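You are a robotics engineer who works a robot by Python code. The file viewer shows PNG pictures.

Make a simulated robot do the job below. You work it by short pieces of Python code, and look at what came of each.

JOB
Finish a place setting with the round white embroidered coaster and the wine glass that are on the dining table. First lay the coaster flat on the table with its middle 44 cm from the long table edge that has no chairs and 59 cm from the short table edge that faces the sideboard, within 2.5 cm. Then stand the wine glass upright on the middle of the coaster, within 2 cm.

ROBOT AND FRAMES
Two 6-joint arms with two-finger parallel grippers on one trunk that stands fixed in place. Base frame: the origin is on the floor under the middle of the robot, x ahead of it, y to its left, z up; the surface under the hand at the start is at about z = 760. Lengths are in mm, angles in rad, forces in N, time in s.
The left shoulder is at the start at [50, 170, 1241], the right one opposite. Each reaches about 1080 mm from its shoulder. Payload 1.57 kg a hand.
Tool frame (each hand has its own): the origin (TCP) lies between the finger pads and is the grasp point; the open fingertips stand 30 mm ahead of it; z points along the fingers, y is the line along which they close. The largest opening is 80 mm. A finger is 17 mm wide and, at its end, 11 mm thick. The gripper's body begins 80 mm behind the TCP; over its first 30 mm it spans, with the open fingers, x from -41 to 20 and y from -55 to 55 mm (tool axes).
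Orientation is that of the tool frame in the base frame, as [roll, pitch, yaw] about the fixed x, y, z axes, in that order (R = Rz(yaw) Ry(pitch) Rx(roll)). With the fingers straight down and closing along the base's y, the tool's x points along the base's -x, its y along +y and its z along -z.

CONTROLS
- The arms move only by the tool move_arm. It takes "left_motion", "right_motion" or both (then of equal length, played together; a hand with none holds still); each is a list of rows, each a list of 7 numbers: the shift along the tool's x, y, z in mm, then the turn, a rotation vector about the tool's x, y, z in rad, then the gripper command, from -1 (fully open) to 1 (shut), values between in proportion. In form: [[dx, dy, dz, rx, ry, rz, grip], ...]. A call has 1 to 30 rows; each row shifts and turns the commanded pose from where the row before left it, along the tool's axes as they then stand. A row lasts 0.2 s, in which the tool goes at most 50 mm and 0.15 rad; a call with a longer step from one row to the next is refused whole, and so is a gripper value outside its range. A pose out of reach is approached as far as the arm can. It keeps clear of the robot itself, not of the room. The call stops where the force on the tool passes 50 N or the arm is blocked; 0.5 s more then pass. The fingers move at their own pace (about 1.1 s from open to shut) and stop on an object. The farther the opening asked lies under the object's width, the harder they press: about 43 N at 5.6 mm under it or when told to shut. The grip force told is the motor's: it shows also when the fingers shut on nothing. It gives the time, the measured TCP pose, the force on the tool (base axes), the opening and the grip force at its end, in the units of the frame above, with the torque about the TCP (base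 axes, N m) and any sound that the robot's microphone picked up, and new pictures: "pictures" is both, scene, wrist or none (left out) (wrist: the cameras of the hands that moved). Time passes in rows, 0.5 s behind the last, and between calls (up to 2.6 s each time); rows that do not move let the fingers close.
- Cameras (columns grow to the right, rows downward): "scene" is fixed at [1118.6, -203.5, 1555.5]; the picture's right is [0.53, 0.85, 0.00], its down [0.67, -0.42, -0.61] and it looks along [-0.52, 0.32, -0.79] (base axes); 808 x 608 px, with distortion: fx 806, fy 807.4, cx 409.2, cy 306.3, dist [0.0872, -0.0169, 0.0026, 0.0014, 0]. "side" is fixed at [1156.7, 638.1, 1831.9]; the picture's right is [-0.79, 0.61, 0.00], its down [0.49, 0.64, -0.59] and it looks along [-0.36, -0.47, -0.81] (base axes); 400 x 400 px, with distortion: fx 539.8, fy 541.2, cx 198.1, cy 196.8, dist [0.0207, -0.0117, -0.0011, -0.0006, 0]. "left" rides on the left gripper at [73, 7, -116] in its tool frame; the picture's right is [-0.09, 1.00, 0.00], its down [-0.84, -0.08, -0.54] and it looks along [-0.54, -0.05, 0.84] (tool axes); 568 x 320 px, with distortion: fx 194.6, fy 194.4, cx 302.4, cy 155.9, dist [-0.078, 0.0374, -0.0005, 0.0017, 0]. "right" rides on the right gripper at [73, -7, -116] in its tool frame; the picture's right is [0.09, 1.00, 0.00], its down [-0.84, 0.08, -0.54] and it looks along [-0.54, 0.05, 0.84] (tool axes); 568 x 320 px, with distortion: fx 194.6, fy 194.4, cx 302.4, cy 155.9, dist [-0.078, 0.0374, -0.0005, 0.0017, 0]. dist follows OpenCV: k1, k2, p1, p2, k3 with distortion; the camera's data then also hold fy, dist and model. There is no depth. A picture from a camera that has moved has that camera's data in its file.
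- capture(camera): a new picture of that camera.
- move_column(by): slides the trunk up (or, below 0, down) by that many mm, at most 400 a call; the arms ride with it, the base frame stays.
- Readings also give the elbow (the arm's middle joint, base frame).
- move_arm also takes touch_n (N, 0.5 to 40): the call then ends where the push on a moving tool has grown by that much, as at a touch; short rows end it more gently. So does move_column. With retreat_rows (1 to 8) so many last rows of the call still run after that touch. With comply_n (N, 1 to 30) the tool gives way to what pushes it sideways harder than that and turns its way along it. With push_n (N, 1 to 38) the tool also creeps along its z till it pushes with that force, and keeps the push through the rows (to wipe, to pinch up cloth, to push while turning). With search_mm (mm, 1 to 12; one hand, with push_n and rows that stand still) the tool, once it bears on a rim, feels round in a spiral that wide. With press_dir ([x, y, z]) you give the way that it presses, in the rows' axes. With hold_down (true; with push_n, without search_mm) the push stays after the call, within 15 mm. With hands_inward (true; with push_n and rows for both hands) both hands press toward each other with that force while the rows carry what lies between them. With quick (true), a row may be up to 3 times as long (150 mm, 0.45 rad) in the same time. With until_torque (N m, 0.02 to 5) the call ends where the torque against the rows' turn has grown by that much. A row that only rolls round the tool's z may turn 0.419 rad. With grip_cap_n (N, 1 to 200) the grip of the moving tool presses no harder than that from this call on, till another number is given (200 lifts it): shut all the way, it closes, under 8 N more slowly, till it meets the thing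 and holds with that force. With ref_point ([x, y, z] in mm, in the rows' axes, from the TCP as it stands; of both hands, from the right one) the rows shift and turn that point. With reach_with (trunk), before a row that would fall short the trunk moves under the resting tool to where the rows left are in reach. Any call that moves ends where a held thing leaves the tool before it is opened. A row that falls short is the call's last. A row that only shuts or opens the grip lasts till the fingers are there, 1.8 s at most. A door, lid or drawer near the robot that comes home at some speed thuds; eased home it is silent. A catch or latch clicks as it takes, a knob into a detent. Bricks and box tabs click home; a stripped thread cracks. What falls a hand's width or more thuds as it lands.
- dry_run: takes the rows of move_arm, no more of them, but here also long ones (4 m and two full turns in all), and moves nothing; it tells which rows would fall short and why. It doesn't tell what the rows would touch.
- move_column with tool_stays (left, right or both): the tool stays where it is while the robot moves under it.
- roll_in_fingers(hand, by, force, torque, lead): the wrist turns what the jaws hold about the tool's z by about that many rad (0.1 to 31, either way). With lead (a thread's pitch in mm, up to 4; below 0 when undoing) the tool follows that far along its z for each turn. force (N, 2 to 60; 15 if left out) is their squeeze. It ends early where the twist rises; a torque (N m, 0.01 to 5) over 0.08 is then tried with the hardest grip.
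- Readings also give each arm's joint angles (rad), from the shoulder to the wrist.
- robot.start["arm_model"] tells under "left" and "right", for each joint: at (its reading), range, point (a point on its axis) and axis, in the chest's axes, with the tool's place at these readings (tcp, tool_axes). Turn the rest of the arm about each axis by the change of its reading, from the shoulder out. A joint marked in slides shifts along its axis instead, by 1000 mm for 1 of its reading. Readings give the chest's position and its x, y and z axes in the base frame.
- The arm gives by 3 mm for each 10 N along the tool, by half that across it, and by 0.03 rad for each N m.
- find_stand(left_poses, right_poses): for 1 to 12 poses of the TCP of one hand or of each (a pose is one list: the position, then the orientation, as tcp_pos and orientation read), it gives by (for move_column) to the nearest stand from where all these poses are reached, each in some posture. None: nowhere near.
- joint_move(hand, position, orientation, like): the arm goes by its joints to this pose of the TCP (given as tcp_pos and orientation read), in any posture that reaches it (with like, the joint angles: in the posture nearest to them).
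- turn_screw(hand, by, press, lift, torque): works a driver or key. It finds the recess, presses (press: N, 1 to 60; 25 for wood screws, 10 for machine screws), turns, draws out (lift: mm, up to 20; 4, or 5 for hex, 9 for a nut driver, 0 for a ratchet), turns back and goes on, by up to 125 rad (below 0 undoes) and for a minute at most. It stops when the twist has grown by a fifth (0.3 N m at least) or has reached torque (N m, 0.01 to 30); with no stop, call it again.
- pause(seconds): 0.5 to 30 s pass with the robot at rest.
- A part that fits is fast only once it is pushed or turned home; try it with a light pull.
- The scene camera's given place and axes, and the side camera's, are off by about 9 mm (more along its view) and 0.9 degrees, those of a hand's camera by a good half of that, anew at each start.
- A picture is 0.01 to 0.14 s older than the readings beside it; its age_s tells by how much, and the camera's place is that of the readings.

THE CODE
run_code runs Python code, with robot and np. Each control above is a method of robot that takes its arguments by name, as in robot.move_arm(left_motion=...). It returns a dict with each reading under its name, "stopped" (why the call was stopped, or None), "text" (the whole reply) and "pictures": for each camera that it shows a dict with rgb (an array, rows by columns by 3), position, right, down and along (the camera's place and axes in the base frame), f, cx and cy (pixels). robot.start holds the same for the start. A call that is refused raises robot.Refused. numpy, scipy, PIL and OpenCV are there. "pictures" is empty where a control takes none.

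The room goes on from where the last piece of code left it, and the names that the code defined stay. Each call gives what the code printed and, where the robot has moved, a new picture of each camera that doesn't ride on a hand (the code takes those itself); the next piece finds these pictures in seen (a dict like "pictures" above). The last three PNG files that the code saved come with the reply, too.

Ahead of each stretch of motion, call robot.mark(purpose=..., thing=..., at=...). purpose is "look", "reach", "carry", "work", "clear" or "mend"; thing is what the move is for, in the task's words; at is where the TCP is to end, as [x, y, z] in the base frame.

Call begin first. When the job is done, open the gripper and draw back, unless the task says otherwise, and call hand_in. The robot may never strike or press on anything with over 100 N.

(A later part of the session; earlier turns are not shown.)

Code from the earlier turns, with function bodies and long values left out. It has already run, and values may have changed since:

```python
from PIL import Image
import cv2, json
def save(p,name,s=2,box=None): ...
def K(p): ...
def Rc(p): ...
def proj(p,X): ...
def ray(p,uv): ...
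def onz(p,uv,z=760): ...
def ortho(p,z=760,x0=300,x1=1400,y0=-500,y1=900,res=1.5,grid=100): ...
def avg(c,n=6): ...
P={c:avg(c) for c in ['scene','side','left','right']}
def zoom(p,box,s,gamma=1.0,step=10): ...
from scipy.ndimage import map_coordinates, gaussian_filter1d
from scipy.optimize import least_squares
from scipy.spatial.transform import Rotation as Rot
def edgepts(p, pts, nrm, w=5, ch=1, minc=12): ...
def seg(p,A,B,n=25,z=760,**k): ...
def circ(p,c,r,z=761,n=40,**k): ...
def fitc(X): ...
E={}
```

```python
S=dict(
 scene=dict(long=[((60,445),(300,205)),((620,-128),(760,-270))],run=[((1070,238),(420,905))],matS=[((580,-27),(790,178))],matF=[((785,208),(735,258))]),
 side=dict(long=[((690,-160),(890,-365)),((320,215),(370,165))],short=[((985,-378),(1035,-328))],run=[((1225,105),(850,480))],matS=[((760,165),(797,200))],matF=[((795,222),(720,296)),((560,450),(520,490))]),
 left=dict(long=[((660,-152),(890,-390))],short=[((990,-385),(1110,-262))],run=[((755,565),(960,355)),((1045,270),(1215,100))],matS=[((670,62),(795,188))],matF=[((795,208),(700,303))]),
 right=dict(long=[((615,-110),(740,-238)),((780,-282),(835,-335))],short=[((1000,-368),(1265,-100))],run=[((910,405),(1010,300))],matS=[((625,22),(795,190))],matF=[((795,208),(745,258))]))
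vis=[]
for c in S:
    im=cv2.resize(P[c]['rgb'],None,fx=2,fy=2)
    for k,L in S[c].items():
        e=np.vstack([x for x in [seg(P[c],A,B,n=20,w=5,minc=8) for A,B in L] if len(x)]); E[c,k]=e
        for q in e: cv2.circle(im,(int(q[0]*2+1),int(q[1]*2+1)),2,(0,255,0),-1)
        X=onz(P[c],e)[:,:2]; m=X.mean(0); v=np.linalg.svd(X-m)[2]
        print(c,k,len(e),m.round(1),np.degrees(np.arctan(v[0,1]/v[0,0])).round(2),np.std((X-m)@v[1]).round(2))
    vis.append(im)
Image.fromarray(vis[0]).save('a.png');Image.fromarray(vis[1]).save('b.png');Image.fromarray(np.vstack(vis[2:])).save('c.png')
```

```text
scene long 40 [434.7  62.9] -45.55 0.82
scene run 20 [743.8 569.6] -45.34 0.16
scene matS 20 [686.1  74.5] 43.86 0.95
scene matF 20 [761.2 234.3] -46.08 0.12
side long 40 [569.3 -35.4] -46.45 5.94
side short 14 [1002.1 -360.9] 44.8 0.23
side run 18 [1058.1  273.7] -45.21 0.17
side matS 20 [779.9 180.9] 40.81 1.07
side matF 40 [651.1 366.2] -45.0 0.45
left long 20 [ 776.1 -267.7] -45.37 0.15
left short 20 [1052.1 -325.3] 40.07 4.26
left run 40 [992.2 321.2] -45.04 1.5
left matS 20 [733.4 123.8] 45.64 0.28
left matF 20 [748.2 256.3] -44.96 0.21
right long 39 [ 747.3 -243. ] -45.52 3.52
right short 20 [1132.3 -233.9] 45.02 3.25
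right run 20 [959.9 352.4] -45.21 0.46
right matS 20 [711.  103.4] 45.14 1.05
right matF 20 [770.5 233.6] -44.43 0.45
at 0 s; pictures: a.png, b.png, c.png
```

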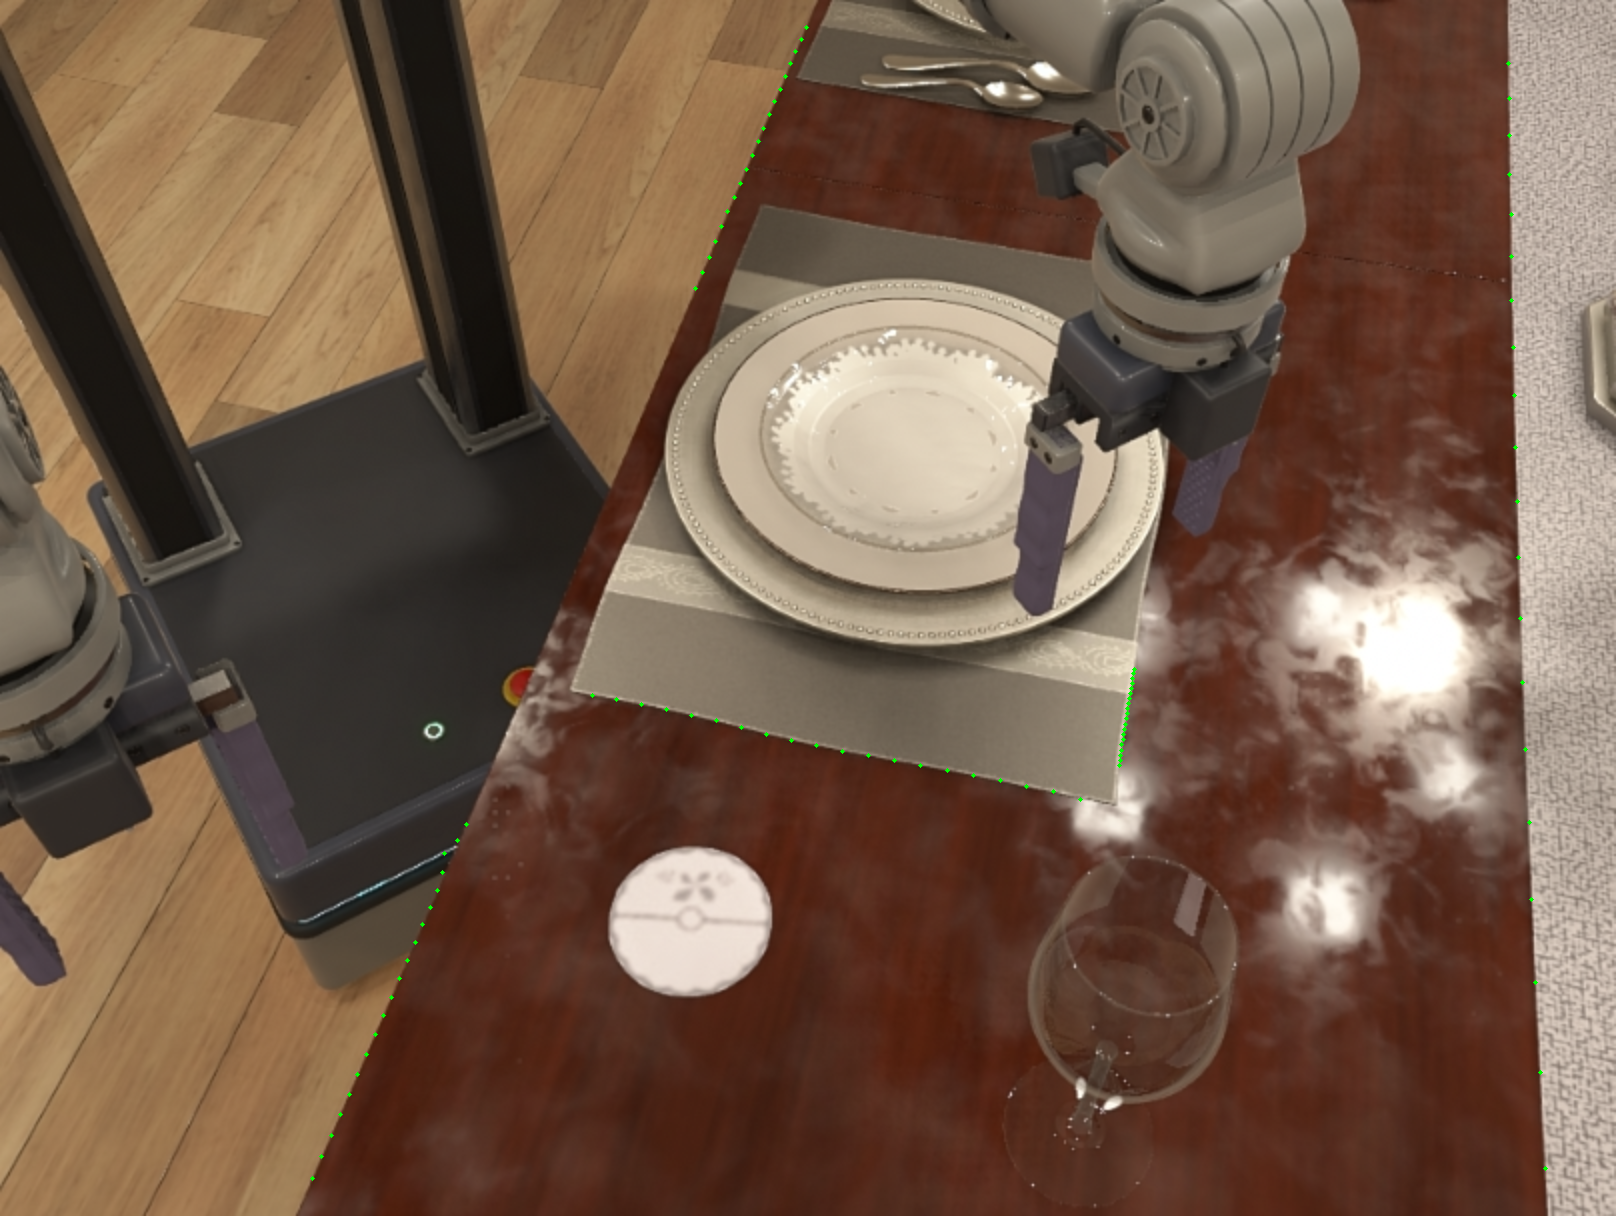

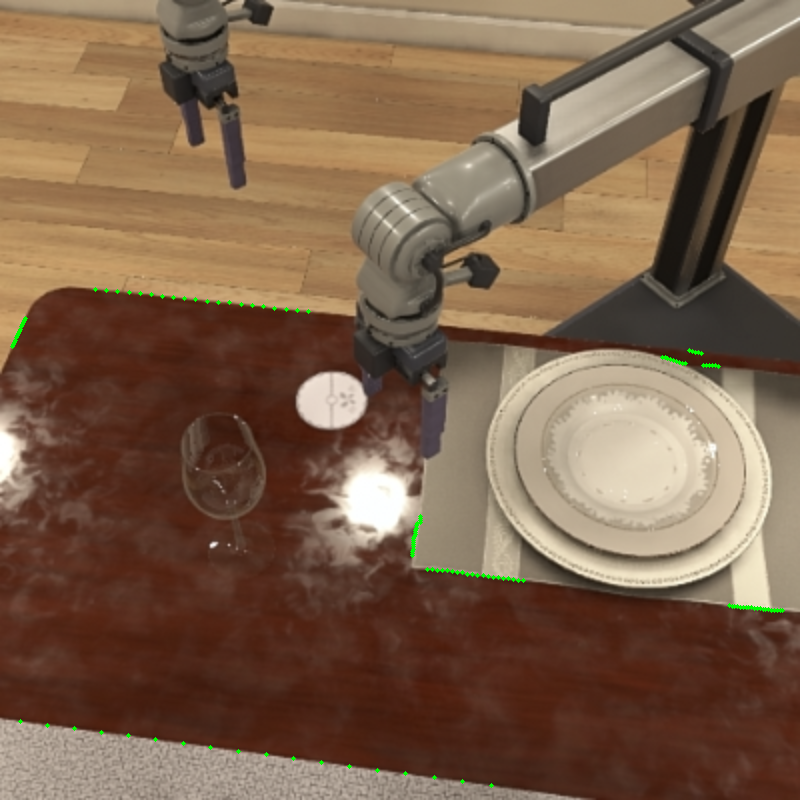

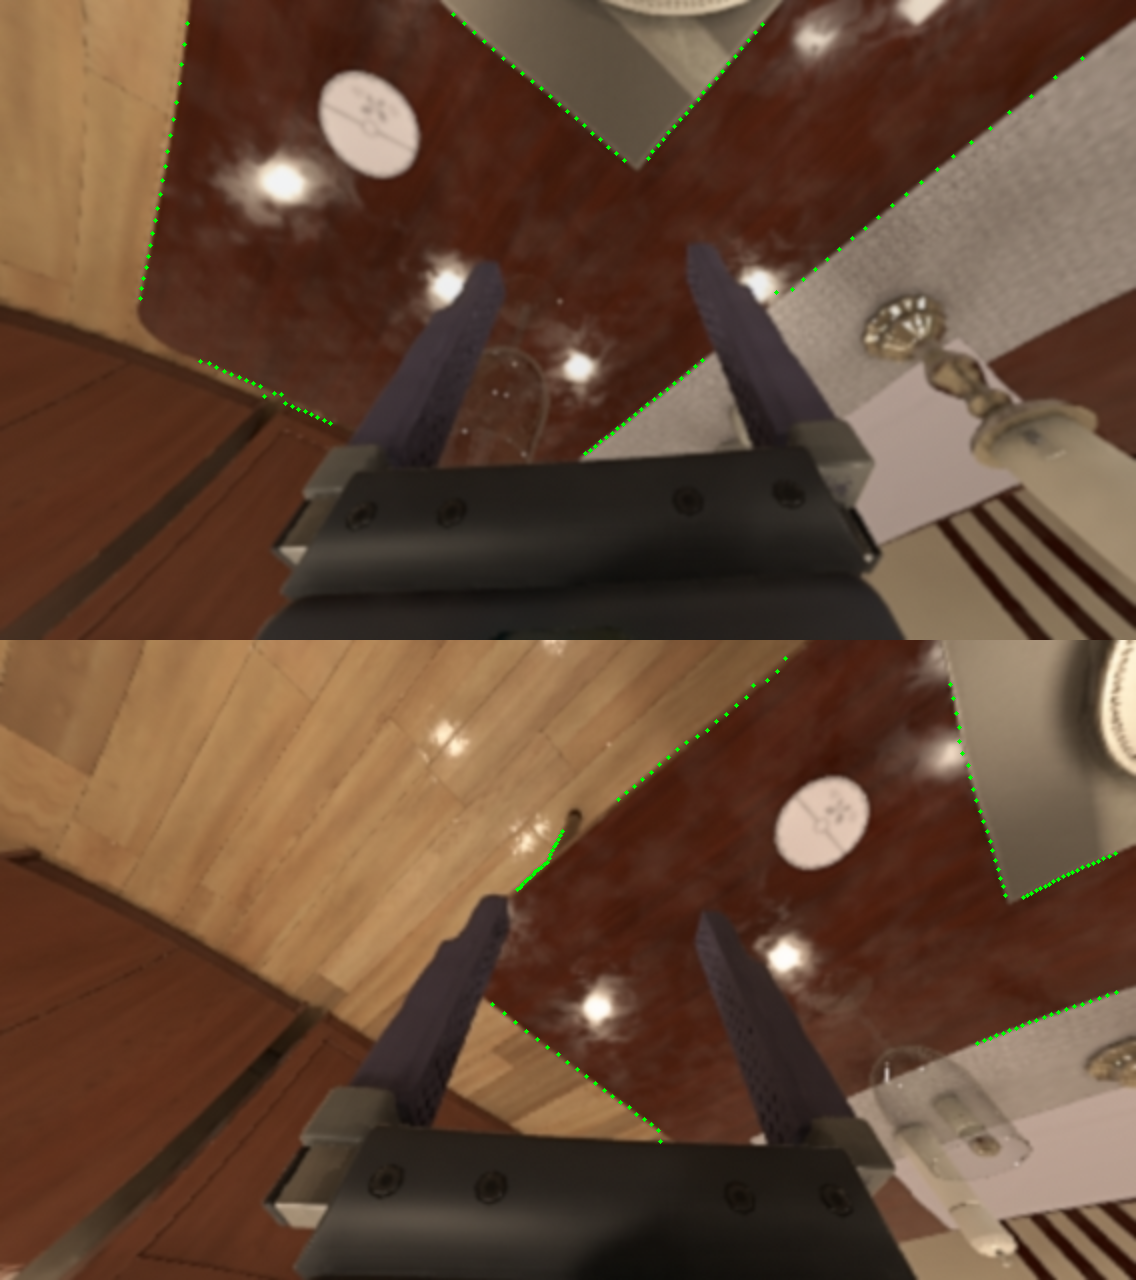

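```python
E['side','long']=E['side','long'][:20]; E['right','long']=E['right','long'][:20]; E['left','short']=E['left','short'][:8]
rimS=np.array([(566,428),(574,428),(583,430),(599,439),(608,446),(612.3,453),(617,482),(608,498),(604.5,500.3),(583.3,507),(550,496),(537,482.5),(544,436),(531.5,462)],float)
footS=np.array([(504.7,547),(516,592),(547,602),(568.3,591),(501,562),(576,573),(507,582),(530,601),(520,532.5)],float)
rimD=np.array([(117.3,207.7),(121.3,211),(119,231.3),(98,234),(96,212),(108,206),(108,235.5),(90.7,222),(125.5,221)],float)
footD=np.array([(103.7,276),(137,274),(134,266),(124,260.7),(122,288.5),(108,285)],float)
def Rof(o): return Rot.from_euler('xyz',o).as_matrix()
st=robot.start
def tip(h,s): return np.array(st[h+'_tcp_pos'])+Rof(st[h+'_orientation'])@np.array([0,s*45,29])
tips=[('scene',tip('left',-1),(517.5,302)),('scene',tip('left',1),(597.5,262)),('side',tip('left',1),(215.5,226)),('side',tip('right',1),(118.7,91.5)),('side',tip('right',-1),(98,70.5))]
cams=['scene','side','left','right']
def corr(p,d):
    q=dict(p); R=Rot.from_rotvec(d[3:]).as_matrix()
    q['position']=p['position']+d[:3]
    for k in('right','down','along'): q[k]=R@p[k]
    return q
names=['zt','ang','long','short','run','runa','matS','matSa','matF','matFa','cx','cy','cr','gx','gy','gh','grim','gfoot']
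x0=np.r_[np.zeros(24),760,np.radians(44.7),360,950,900,0,430,0,705,0,743,-40,43.7,940,62,210,34,38]
def res(x):
    C={c:corr(P[c],x[6*i:6*i+6]) for i,c in enumerate(cams)}; v=dict(zip(names,x[24:])); r=[]
    for i,c in enumerate(cams):
        s=(6,.011) if i<2 else (3.3,.006)
        r+= [x[6*i:6*i+3]/s[0],x[6*i+3:6*i+6]/s[1]]
    r.append([(v['zt']-760)/5])
    for (c,k),e in E.items():
        dz={'long':-2,'short':-2,'run':1.5,'matS':1.5,'matF':1.5,'coaster':1.5}[k]
        X=onz(C[c],e,v['zt']+dz); sg=np.linalg.norm(X-C[c]['position'],axis=1)/C[c]['f']*(0.9 if c in('scene','side') else .7)*(2 if k in('matS','matF') else 1)
        if k=='coaster': d=np.hypot(X[:,0]-v['cx'],X[:,1]-v['cy'])-v['cr']
        else:
            a=v['ang']+v.get(k+'a',0)
            nn=np.array([np.cos(a),np.sin(a)]) if k in('long','run','matF') else np.array([np.sin(a),-np.cos(a)])
            d=X[:,:2]@nn-v[k]
        d=d/sg; r.append(np.sign(d)*np.sqrt(2*np.log1p(d*d/2)))
    for c,e,h,R in[('scene',rimS,v['gh'],v['grim']),('side',rimD,v['gh'],v['grim']),('scene',footS,2,v['gfoot']),('side',footD,2,v['gfoot'])]:
        X=onz(C[c],e,v['zt']+h); r.append((np.hypot(X[:,0]-v['gx'],X[:,1]-v['gy'])-R)/(0.8 if c=='scene' else 1.6))
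    for c,X,uv in tips: r.append((proj(C[c],X[None])[0]-uv)/2)
    return np.concatenate(r)
sol=least_squares(res,x0,x_scale='jac'); V=dict(zip(names,sol.x[24:]))
cov=np.linalg.inv(sol.jac.T@sol.jac); sd=np.sqrt(np.diag(cov))
print(sol.cost,len(sol.fun)); 
for n_,a,b in zip(names,sol.x[24:],sd[24:]): print(n_,round(a,3),round(b,3))
D={c:sol.x[6*i:6*i+6] for i,c in enumerate(cams)}; print({c:(d[:3].round(1),np.degrees(d[3:]).round(2)) for c,d in D.items()})
print('tip res',sol.fun[-10:].round(2))
a=V['ang']; nv=np.array([np.cos(a),np.sin(a)]); uv_=np.array([-np.sin(a),np.cos(a)])
corner=nv*V['long']-uv_*V['short']
def T2B(u,n): return corner+u*uv_+n*nv
def B2T(X): X=np.asarray(X)[...,:2]-corner; return np.stack([X@uv_,X@nv],-1)
TG=T2B(590,440); print('corner',corner,'target',TG,'coaster',B2T([V['cx'],V['cy']]),'glass',B2T([V['gx'],V['gy']]),'mat',B2T([803,200]),'run',V['run']-V['long'])
C={c:corr(P[c],D[c]) for c in cams}
```

```text
55.22999050348351 653
zt 760.452 2.245
ang 0.784 0.003
long 360.135 2.412
short 967.887 3.036
run 936.288 2.333
runa 0.0 0.002
matS 424.614 3.602
matSa -0.001 0.005
matF 711.446 2.373
matFa 0.004 0.004
cx 742.286 1.422
cy -36.237 1.309
cr 44.049 0.219
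gx 941.024 1.274
gy 72.231 1.327
gh 214.142 1.564
grim 33.557 0.262
gfoot 36.125 0.319
{'scene': (array([-2.1,  8.1, -1.3]), array([ 0.56, -0.29,  0.41])), 'side': (array([-0.2, -1.9, -0.4]), array([-0.14,  0.25,  0.15])), 'left': (array([-2.8,  1.7,  6.4]), array([ 0.51, -0.03,  0.23])), 'right': (array([-5. ,  1.2,  1.6]), array([ 0.21, -0.52,  0.11]))}
tip res [ 0.09 -1.29 -0.4  -1.12 -0.09  0.39 -0.27  0.23 -0.31  0.14]
corner [ 938.66053394 -430.6024404 ] target [833.25914235 297.81402471] coaster [417.84342822 139.61963813] glass [354.21136837 356.90511786] mat [542.1488685  349.48222086] run 576.152929073609
at 0 s; pictures: none, as the robot has not moved
```

```python
G=np.array([V['gx'],V['gy']]); ZT=V['zt']
for c,pts in dict(scene=[(553,525),(540,562),(546,545)],side=[(117,259),(119.5,271)]).items():
    hs=np.arange(0,214,.5); uv=proj(C[c],np.c_[np.tile(G,(len(hs),1)),ZT+hs])
    for q in pts:
        d=np.linalg.norm(uv-q,axis=1); print(c,q,hs[d.argmin()],d.min().round(1))
prof=[(2,36),(10,12),(16,5),(50,3.7),(85,4),(92,14),(100,26),(112,36),(128,42),(145,43.5),(170,41),(195,37),(214,33.5)]
def overlay(p,box,s,g=G,z0=ZT,gam=.7):
    im=zoom(p,box,s,gam); a=np.linspace(0,2*np.pi,60)
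    for h,r in prof:
        uv=proj(p,np.c_[g[0]+r*np.cos(a),g[1]+r*np.sin(a),np.full(60,z0+h)])
        for q in ((uv-box[:2]+.5)*s).astype(int): cv2.circle(im,tuple(int(t) for t in q),1,(0,255,0),-1)
    return im
Image.fromarray(overlay(C['scene'],(480,410,640,608),5)).save('a.png')
Image.fromarray(np.hstack([overlay(C['side'],(70,190,150,300),7),overlay(C['right'],(410,170,520,280),7)])).save('b.png')
for dz in(20,40,80,230):
    print(dz,robot.dry_run(left_motion=[[0,0,dz,0,0,0,-1]])['text'])
print(robot.dry_run(left_motion=[[0,0,40,0,0,0,-1]],right_motion=[[0,0,40,0,0,0,-1]])['text'])
print(robot.dry_run(left_motion=[[0,0,200,0,0,0,-1]],right_motion=[[0,0,200,0,0,0,-1]])['text'])
```

```text
scene (553, 525) 99.5 0.1
scene (540, 562) 10.5 0.6
scene (546, 545) 53.5 0.4
side (117, 259) 69.5 0.1
side (119.5, 271) 17.0 0.3
20 left hand would fall short: row 1 (row 1: the arm can't take that pose from this posture; short by 20.0 mm and 0.0 rad; no clear posture reaches the last pose from here; with reach_with the robot looks for a place from which the rows are in reach)
40 left hand would fall short: row 1 (row 1: the arm can't take that pose from this posture; short by 40.0 mm and 0.0 rad; no clear posture reaches the last pose from here; with reach_with the robot looks for a place from which the rows are in reach)
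80 left hand would fall short: row 1 (row 1: the arm can't take that pose from this posture; short by 80.0 mm and 0.0 rad; no clear posture reaches the last pose from here; with reach_with the robot looks for a place from which the rows are in reach)
230 left hand would fall short: row 1 (row 1: the arm can't take that pose from this posture; short by 230.0 mm and 0.0 rad; no clear posture reaches the last pose from here; with reach_with the robot looks for a place from which the rows are in reach)
left hand would fall short: row 1 (row 1: the arm can't take that pose from this posture; short by 40.0 mm and 0.0 rad; no clear posture reaches the last pose from here; with reach_with the robot looks for a place from which the rows are in reach)
right hand would fall short: row 1 (row 1: the arm can't take that pose from this posture; short by 40.0 mm and 0.0 rad; no clear posture reaches the last pose from here; with reach_with the robot looks for a place from which the rows are in reach)
left hand would fall short: row 1 (row 1: the arm can't take that pose from this posture; short by 200.0 mm and 0.0 rad; the last pose is in reach with the trunk moved by -200.0 mm; with reach_with the robot looks for a place from which the rows are in reach)
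right hand would fall short: row 1 (row 1: the arm can't take that pose from this posture; short by 200.0 mm and 0.0 rad; the last pose is in reach with the trunk moved by -200.0 mm; with reach_with the robot looks for a place from which the rows are in reach)
at 0 s; pictures: scene, side, a.png, b.png
```

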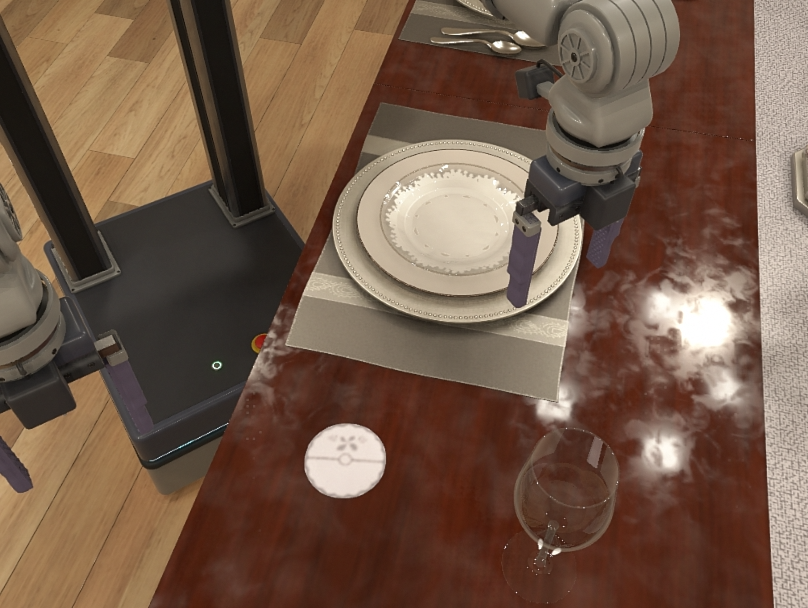

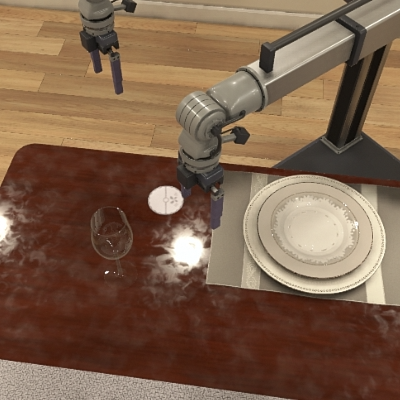

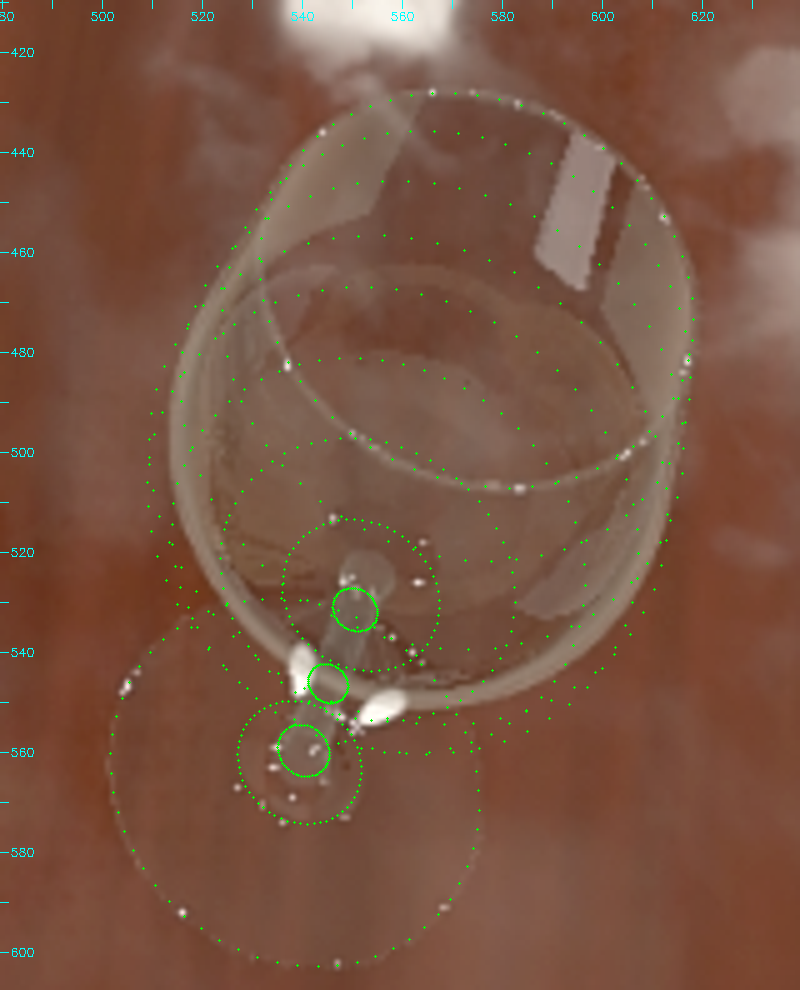

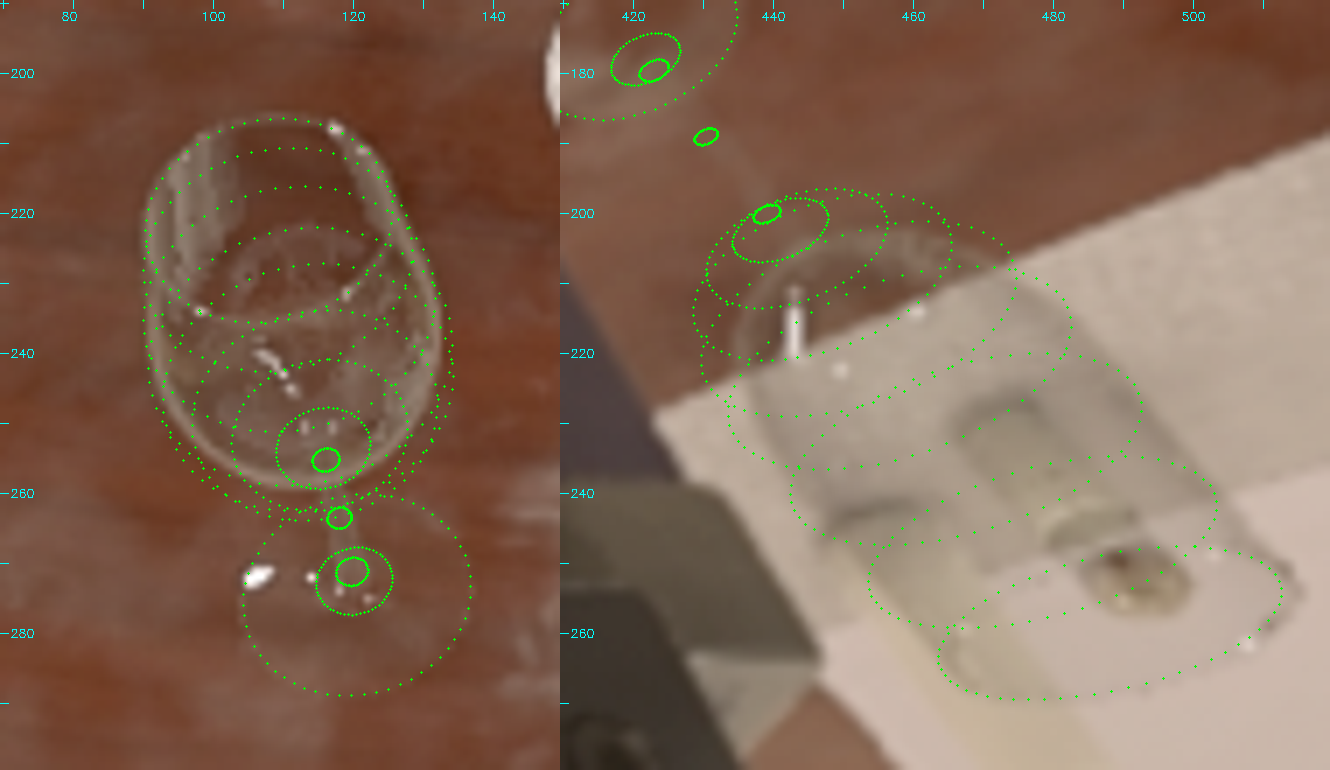

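```python
prof=[(2,36),(10,12),(16,5),(50,3.7),(95,4.5),(101,12),(108,23),(118,33),(132,39.5),(150,42),(172,41),(195,37.5),(214,33.5)]
def tri(obs):
    A=np.zeros((3,3));b=np.zeros(3)
    for p,uv in obs:
        d=ray(p,uv)[0]; M=np.eye(3)-np.outer(d,d); A+=M; b+=M@p['position']
    return np.linalg.solve(A,b)
pL=np.array(st['left_tcp_pos']); RL=Rof(st['left_orientation'])
Xc=tri([(C['scene'],(531,82)),(C['side'],(241.5,135.5))]); print('cam body',RL.T@(Xc-pL))
def boxpts(lo,hi,n=5):
    g=np.array(np.meshgrid(*[np.linspace(a,b,n) for a,b in zip(lo,hi)])).reshape(3,-1).T
    m=((g==lo)|(g==hi)).sum(1)>=2; return g[m]
def cylpts(r,z0,z1,n=24,m=3):
    a=np.linspace(0,2*np.pi,n,endpoint=False)
    return np.vstack([np.c_[r*np.cos(a),r*np.sin(a),np.full(n,z)] for z in np.linspace(z0,z1,m)])
def handpts(op=80,s=1):
    cam=np.array([73,7*s,-116.]); Rcam=np.array([[-.09*s,1,0],[-.84,-.08*s,-.54],[-.54,-.05*s,.84]])
    parts=dict(cam=cam+boxpts([-19,-19,-32],[19,19,2])@Rcam,body=boxpts([-41,-20,-112],[20,20,-80]),rail=boxpts([-14,-55,-112],[20,55,-80]),
      flange=cylpts(41,-140,-112),link=cylpts(46,-215,-150),
      f1=boxpts([-9,op/2,-80],[9,op/2+12,30],7),f2=boxpts([-9,-op/2-12,-80],[9,-op/2,30],7))
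    return parts
def drawhand(p,box,s,pos,R,op=80):
    im=zoom(p,box,s,.8)
    for k,X in handpts(op).items():
        for q in ((proj(p,pos+X@R.T)-box[:2]+.5)*s).astype(int): cv2.circle(im,(int(q[0]),int(q[1])),2,(0,255,0) if k!='cam' else (255,0,255),-1)
    return im
Image.fromarray(drawhand(C['scene'],(490,0,700,320),4,pL,RL)).save('a.png')
Image.fromarray(drawhand(C['side'],(160,70,270,240),7,pL,RL)).save('b.png')
# plate rim heights from two views
ep={c:circ(C[c],(519,255),161,z=782,n=60,w=7,minc=10) for c in('scene','side')}
def rp(q): return np.concatenate([np.hypot(*(onz(C[c],e,q[3])[:,:2]-q[:2]).T)-q[2] for c,e in ep.items()])
print('plate',least_squares(rp,[519,255,161,782],loss='cauchy',f_scale=1).x)
print('sideboard foot line',B2T(onz(C['right'],[(15,106),(100,155),(158,184)],0)))
print('candle',tri([(C['left'],(452,164)),(C['right'],(563,212))]))
```

```text
cam body [  83.27129533    5.29856611 -130.14549561]
plate [524.10105913 252.04550234 163.85959246 778.11718778]
sideboard foot line [[-1244.55086864  -851.76390835]
 [-1283.78629267  -435.59626636]
 [-1220.07352613   -22.774138  ]]
candle [1026.69523902  531.03621575  761.44752407]
at 0 s; pictures: a.png, b.png
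```

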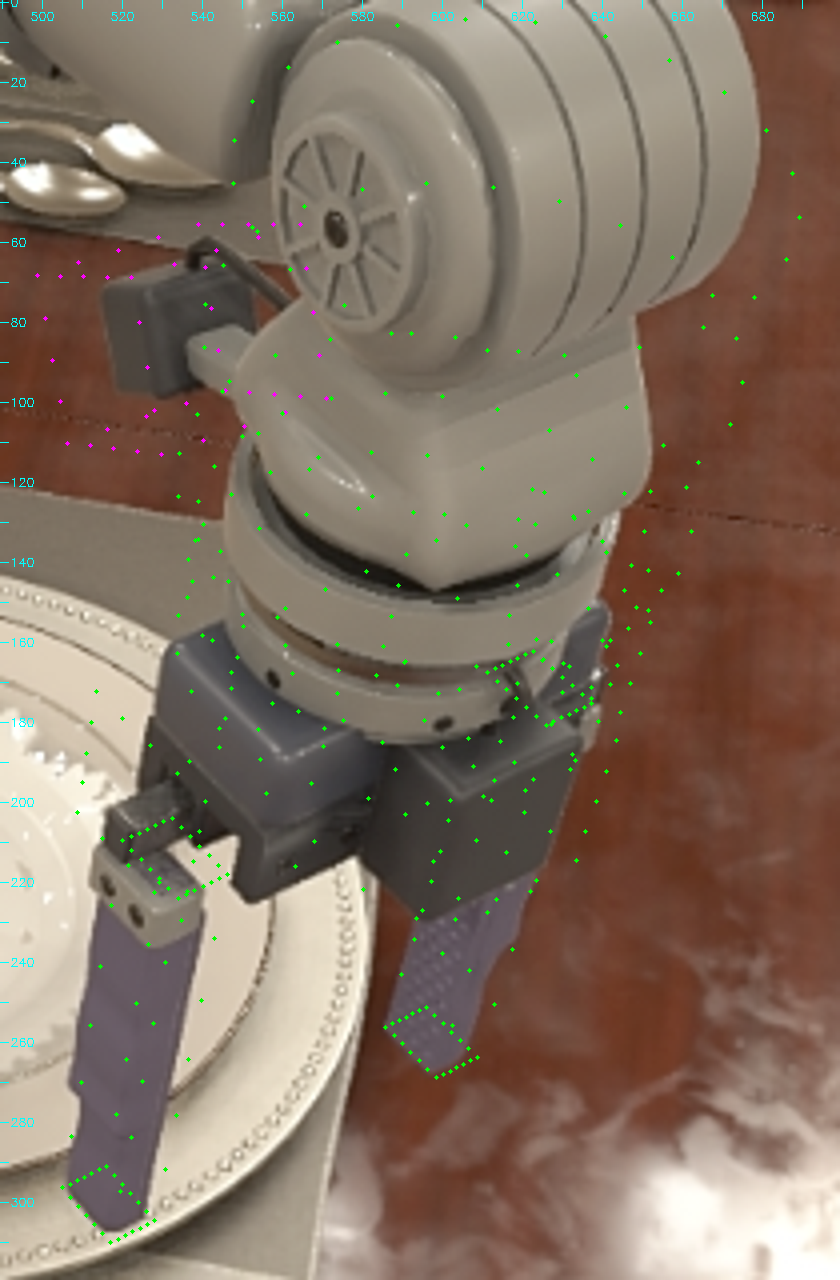

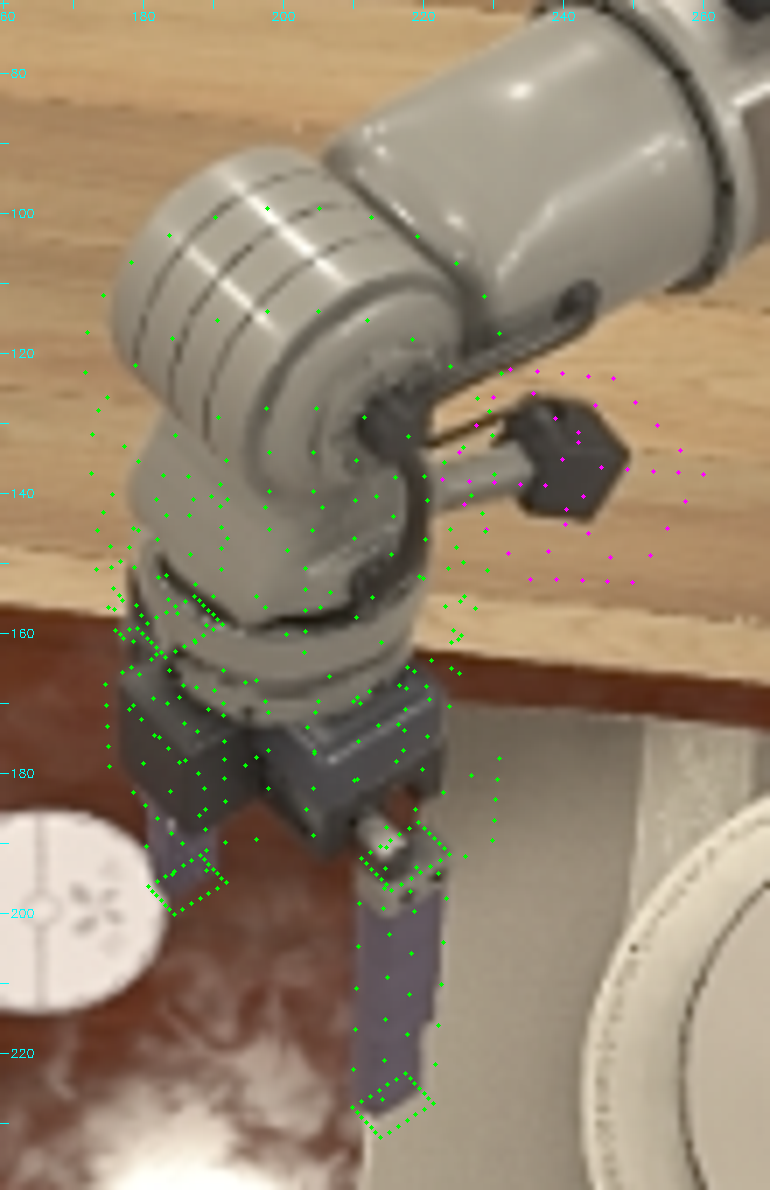

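```python
def pose(r,h): return np.array(r[h+'_tcp_pos'],float),Rof(r[h+'_orientation'])
def rows_from(p,R,path):
    rows=[]
    for q,Q,g in path:
        rows.append([*map(float,R.T@(q-p)),*map(float,Rot.from_matrix(R.T@Q).as_rotvec()),float(g)]); p,R=q,Q
    return rows
def ease(n): t=np.arange(1,n+1)/n; return (1-np.cos(np.pi*t))/2
def Rhl(psi,lam):  # heading psi, lean lam below the horizontal (deg); camera underneath
    psi,lam=np.radians([psi,lam]); z=np.array([np.cos(lam)*np.cos(psi),np.cos(lam)*np.sin(psi),-np.sin(lam)]); y=np.array([-np.sin(psi),np.cos(psi),0]); return np.c_[np.cross(y,z),y,z]
def line(p,R,q,Q,n,g0,g1):
    rv=Rot.from_matrix(R.T@Q).as_rotvec()
    return [(p+(q-p)*s,R@Rot.from_rotvec(rv*s).as_matrix(),g0+(g1-g0)*s) for s in ease(n)]
def show(r): print({k:v for k,v in r.items() if k not in('pictures','text','chest axes','arm_model')})
CO=np.array([V['cx'],V['cy']]); off=uv_*8
pR,RR=pose(st,'right'); RD=Rhl(0,90)
Lr=rows_from(pL,RL,line(pL,RL,np.r_[CO+off,pL[2]],RD,9,-1,0.1))
Rr=rows_from(pR,RR,line(pR,RR,np.r_[630,-345,pR[2]],RD,9,-1,-1))
print(B2T([630,-345]),robot.dry_run(left_motion=Lr,right_motion=Rr)['text'])
```

```text
[ 278.64198408 -157.98021308] every row is in reach
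at 0 s; pictures: scene, side
```

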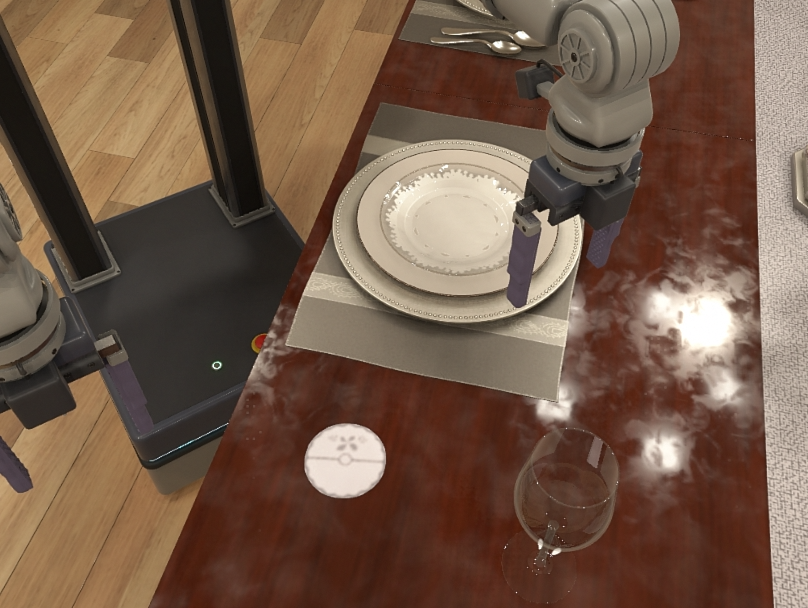

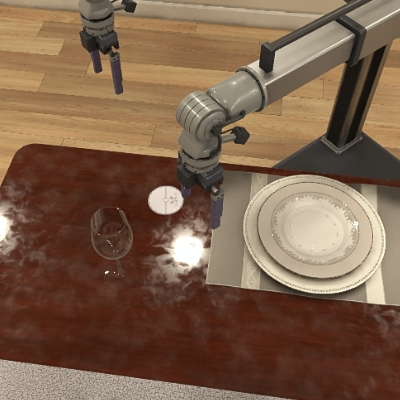

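```python
robot.mark(purpose='reach',thing='round white embroidered coaster',at=[*map(float,CO+off),792])
r=robot.move_arm(left_motion=Lr,right_motion=Rr,pictures='wrist'); show(r)
W1=r['pictures']; r1=r
if r['stopped'] is None:
    r=robot.move_column(by=804-r['left_tcp_pos'][2]); show(r)
    W2=avg('left',3); r2=r
    save(W1['left'],'a.png',2); save(W2,'b.png',2)
```

```text
{'stopped': None, 't': 3.6, 'left_tcp_pos': [736.4, -31.4, 1020.3], 'left_orientation': [-3.139, 0.0, -3.141], 'left_ft_force': [-0.1, 0.4, 0.5], 'left_ft_torque': [-0.01, 0.0, -0.01], 'left_opening': 36.2, 'left_finger_force': 0.1, 'left_joint angles': [-0.283, 0.0, 0.141, 0.173, 0.002, -1.569, 0.283], 'left_elbow': [637.6, -2.0, 1241.1], 'right_tcp_pos': [628.4, -344.8, 1020.0], 'right_orientation': [3.141, 0.001, -3.14], 'right_ft_force': [-0.1, -0.5, -0.2], 'right_ft_torque': [-0.02, 0.0, 0.01], 'right_opening': 80.0, 'right_finger_force': 0.2, 'right_joint angles': [0.293, 0.0, 0.066, 0.136, 0.0, -1.571, -0.293], 'right_elbow': [531.8, -315.9, 1240.0], "left joints allow a turn about the tool's z of": [3.142, -2.618], "right joints allow a turn about the tool's z of": [3.142, -2.618], 'trunk travel left (down, up)': [-746.0, 224.0], 'chest position': [1.0, -1.1, 1241.3]}
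{'stopped': None, 't': 6.7, 'left_tcp_pos': [736.2, -29.6, 804.5], 'left_orientation': [-3.139, 0.0, -3.141], 'left_ft_force': [-0.7, -0.5, -0.5], 'left_ft_torque': [0.02, 0.02, 0.01], 'left_opening': 36.2, 'left_finger_force': 0.1, 'left_joint angles': [-0.283, 0.0, 0.141, 0.173, 0.002, -1.569, 0.283], 'left_elbow': [642.9, -0.7, 1023.2], 'right_tcp_pos': [627.6, -344.9, 803.7], 'right_orientation': [3.141, 0.001, -3.14], 'right_ft_force': [0.5, -0.1, -0.3], 'right_ft_torque': [-0.01, -0.02, 0.01], 'right_opening': 80.0, 'right_finger_force': 0.0, 'right_joint angles': [0.293, 0.0, 0.066, 0.138, 0.0, -1.571, -0.295], 'right_elbow': [531.1, -316.0, 1026.6], 'trunk travel left (down, up)': [-530.0, 440.0], 'chest position': [1.3, -1.1, 1023.7]}
at 7 s; pictures: scene, side, a.png, b.png
```

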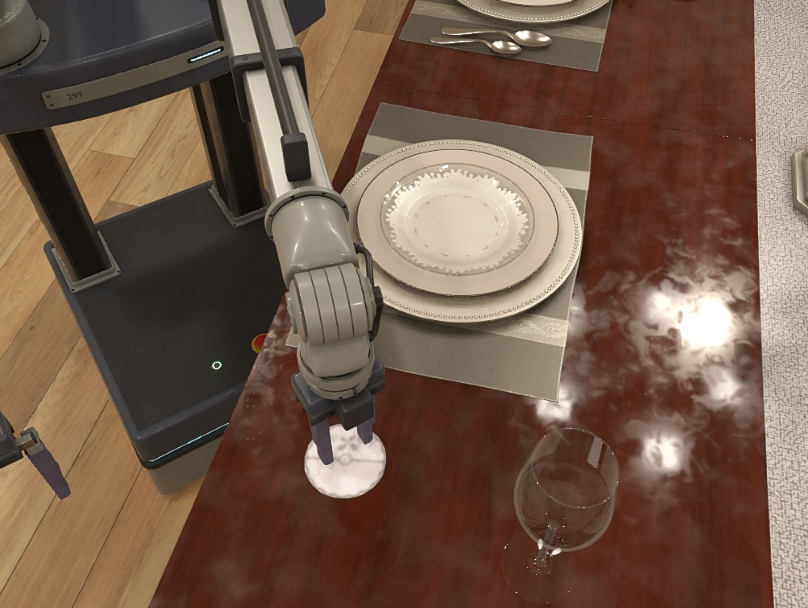

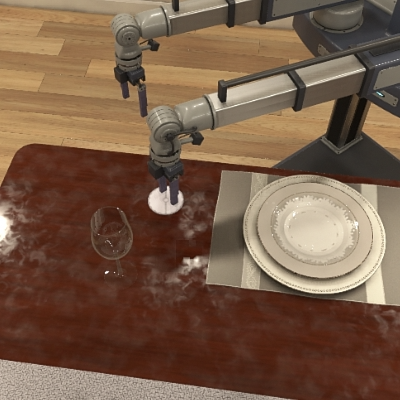

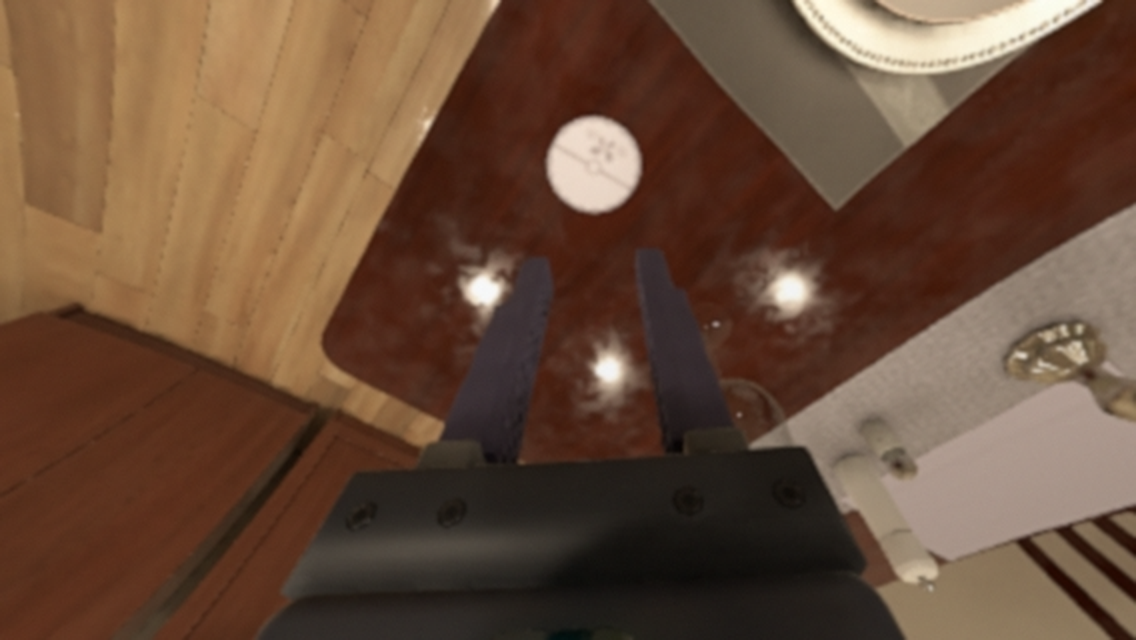

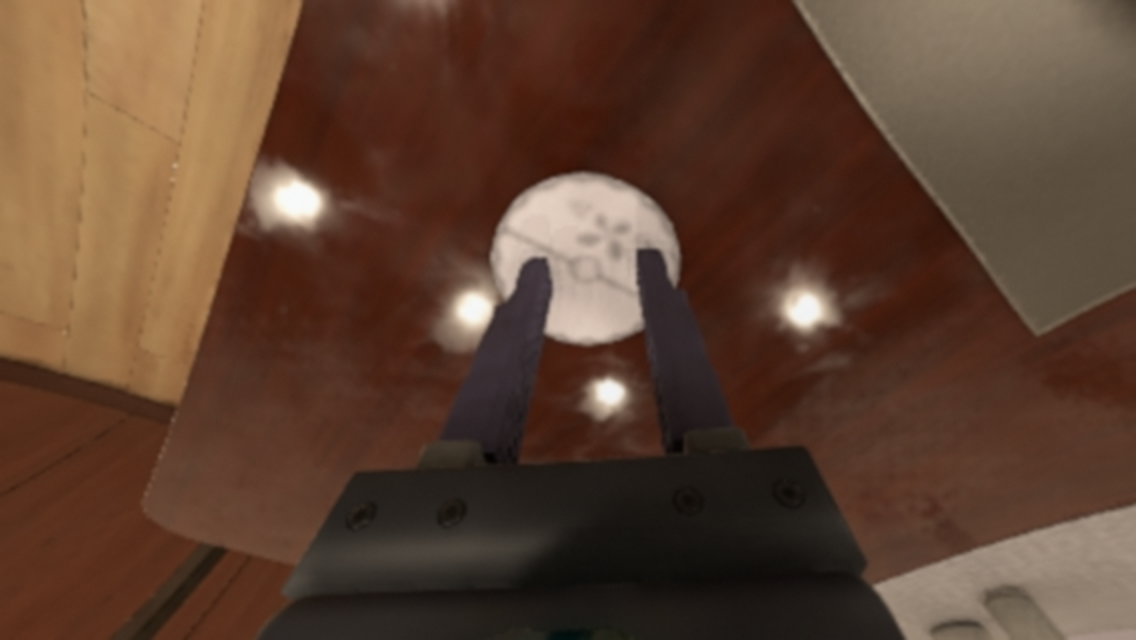

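```python
r=robot.move_column(by=-18,touch_n=4); show(r); print(r['text'][:400]); r3=r
W3=avg('left',3); Image.fromarray(zoom(W3,(230,70,360,190),7)).save('a.png')
```

```text
{'stopped': 'the force on the tool changed by as much as was asked; the commanded pose is now the measured one', 't': 8.4, 'left_tcp_pos': [737.0, -31.1, 791.0], 'left_orientation': [-3.141, 0.003, -3.141], 'left_ft_force': [1.7, -1.0, 9.0], 'left_ft_torque': [0.02, 0.01, -0.02], 'left_opening': 36.2, 'left_finger_force': 0.0, 'left_joint angles': [-0.284, 0.0, 0.141, 0.173, 0.0, -1.567, 0.284], 'left_elbow': [639.2, -0.3, 1011.1], 'right_tcp_pos': [626.9, -344.2, 791.5], 'right_orientation': [3.141, 0.001, -3.14], 'right_ft_force': [-0.5, -0.1, -0.5], 'right_ft_torque': [-0.01, -0.03, 0.03], 'right_opening': 80.0, 'right_finger_force': 0.0, 'right_joint angles': [0.293, 0.0, 0.066, 0.136, 0.0, -1.571, -0.295], 'right_elbow': [530.0, -312.9, 1011.5], 'trunk travel left (down, up)': [-517.0, 453.0], 'chest position': [1.5, -0.6, 1011.0]}
t: 8.4
left_tcp_pos: [737.0, -31.1, 791.0]
left_orientation: [-3.141, 0.003, -3.141]
left_ft_force: [1.7, -1.0, 9.0]
left_ft_torque: [0.02, 0.01, -0.02]
left_opening: 36.2
left_finger_force: 0.0
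left_joint angles: [-0.284, 0.0, 0.141, 0.173, 0.0, -1.567, 0.284]
left_elbow: [639.2, -0.3, 1011.1]
right_tcp_pos: [626.9, -344.2, 791.5]
right_orientation: [3.141, 0.001, -3.14]
right_ft_force: [-0.5, -0
at 8 s; pictures: scene, side, a.png
```

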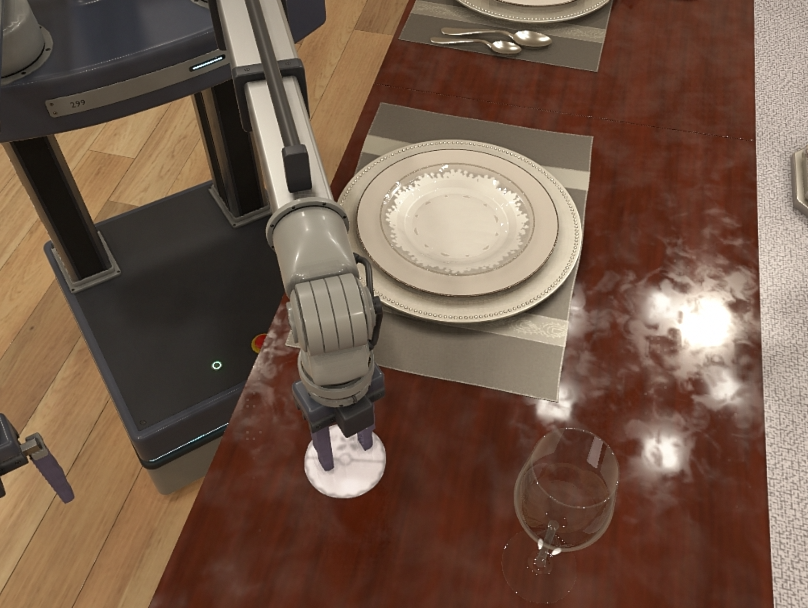

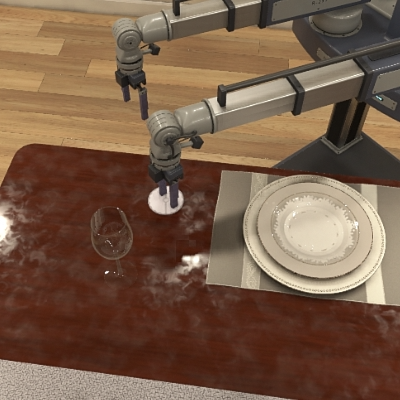

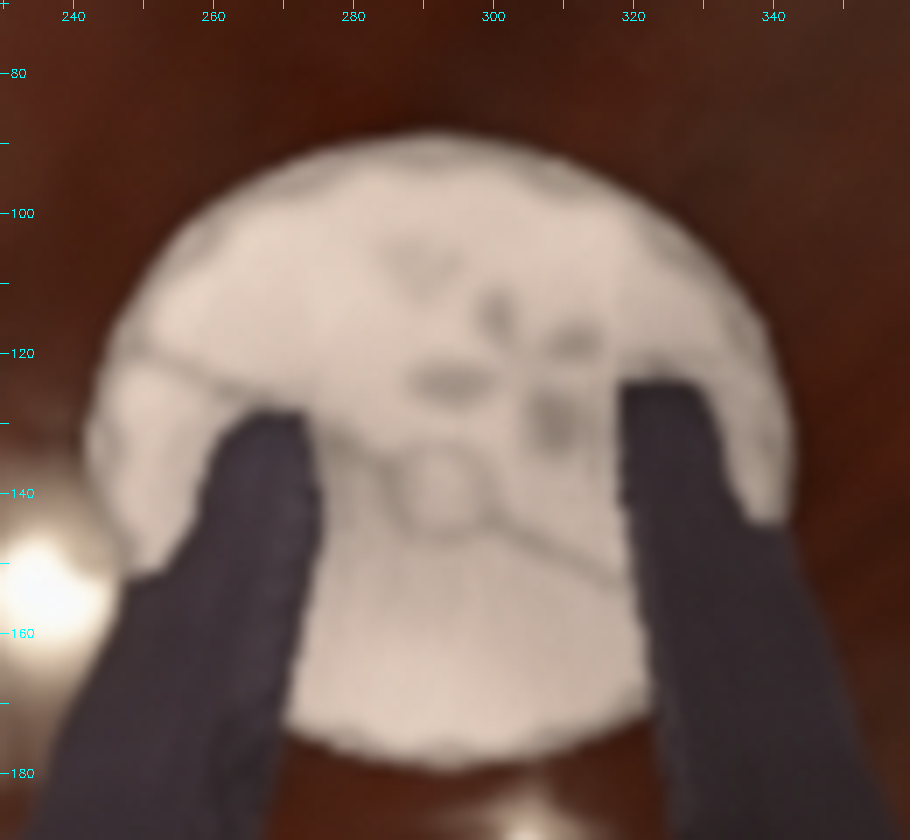

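```python
from scipy.interpolate import CubicSpline
wp=np.array([B2T(CO),(447,235),(470,330),(484,388),(515,423),(553,436),(590,440)],float)
sl=np.r_[0,np.cumsum(np.linalg.norm(np.diff(wp,axis=0),axis=1))]; cs=CubicSpline(sl,wp,bc_type='natural')
ss=np.linspace(0,sl[-1],400); pp=cs(ss)
dm=np.hypot(np.maximum(542-pp[:,0],0),np.maximum(pp[:,1]-351,0))-44
offm=np.array(r3['left_tcp_pos'][:2])-CO
hb=np.array([T2B(*q) for q in pp])+offm
print('len',sl[-1],'mat clr',dm.min(),'foot clr',(np.linalg.norm(pp-B2T(G),axis=1)-80).min(),'hand-bowl clr',(np.linalg.norm(hb-G,axis=1)-42-57).min())
def drag(r,s0,s1,n,**k):
    p,R=pose(r,'left')
    path=[(np.r_[T2B(*cs(s0+(s1-s0)*e))+offm,p[2]],RD,0.1) for e in ease(n)]
    rows=rows_from(p,R,path)
    for w in rows: w[2]=0.0
    return robot.move_arm(left_motion=rows,pictures='wrist',**k)
robot.mark(purpose='carry',thing='round white embroidered coaster',at=[*map(float,TG+offm),791])
r=drag(r3,0,110,10,push_n=6); print(r['text']); r4=r
Image.fromarray(zoom(r['pictures']['left'],(230,70,360,190),7)).save('a.png')
```

```text
len 381.2799892807201 mat clr 23.30660912934087 foot clr 38.57004489373833 hand-bowl clr 26.871010854910097
t: 10.8
left_tcp_pos: [788.3, 65.2, 791.3]
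left_orientation: [-3.139, 0.0, -3.139]
left_ft_force: [-1.1, -1.9, 4.8]
left_ft_torque: [0.03, 0.01, -0.01]
left_opening: 35.9
left_finger_force: 0.1
left_joint angles: [-0.14, 0.0, 0.159, 0.187, 0.002, -1.571, 0.14]
left_elbow: [690.5, 80.2, 1011.6]
right_tcp_pos: [627.0, -344.5, 791.5]
right_orientation: [3.141, 0.001, -3.14]
right_ft_force: [-0.1, 0.3, 0.7]
right_ft_torque: [-0.01, 0.0, -0.01]
right_opening: 80.0
right_finger_force: 0.0
right_joint angles: [0.293, 0.0, 0.066, 0.136, 0.0, -1.571, -0.295]
right_elbow: [531.0, -316.5, 1011.8]
left joints allow a turn about the tool's z of: [3.142, -2.793]
trunk travel left (down, up): [-517.0, 453.0]
chest position: [1.6, -0.6, 1011.1]
chest axes: [[1.0, 0.0, -0.0002], [0.0, 1.0, 0.0005], [0.0002, -0.0005, 1.0]]
at 11 s; pictures: scene, side, a.png
```

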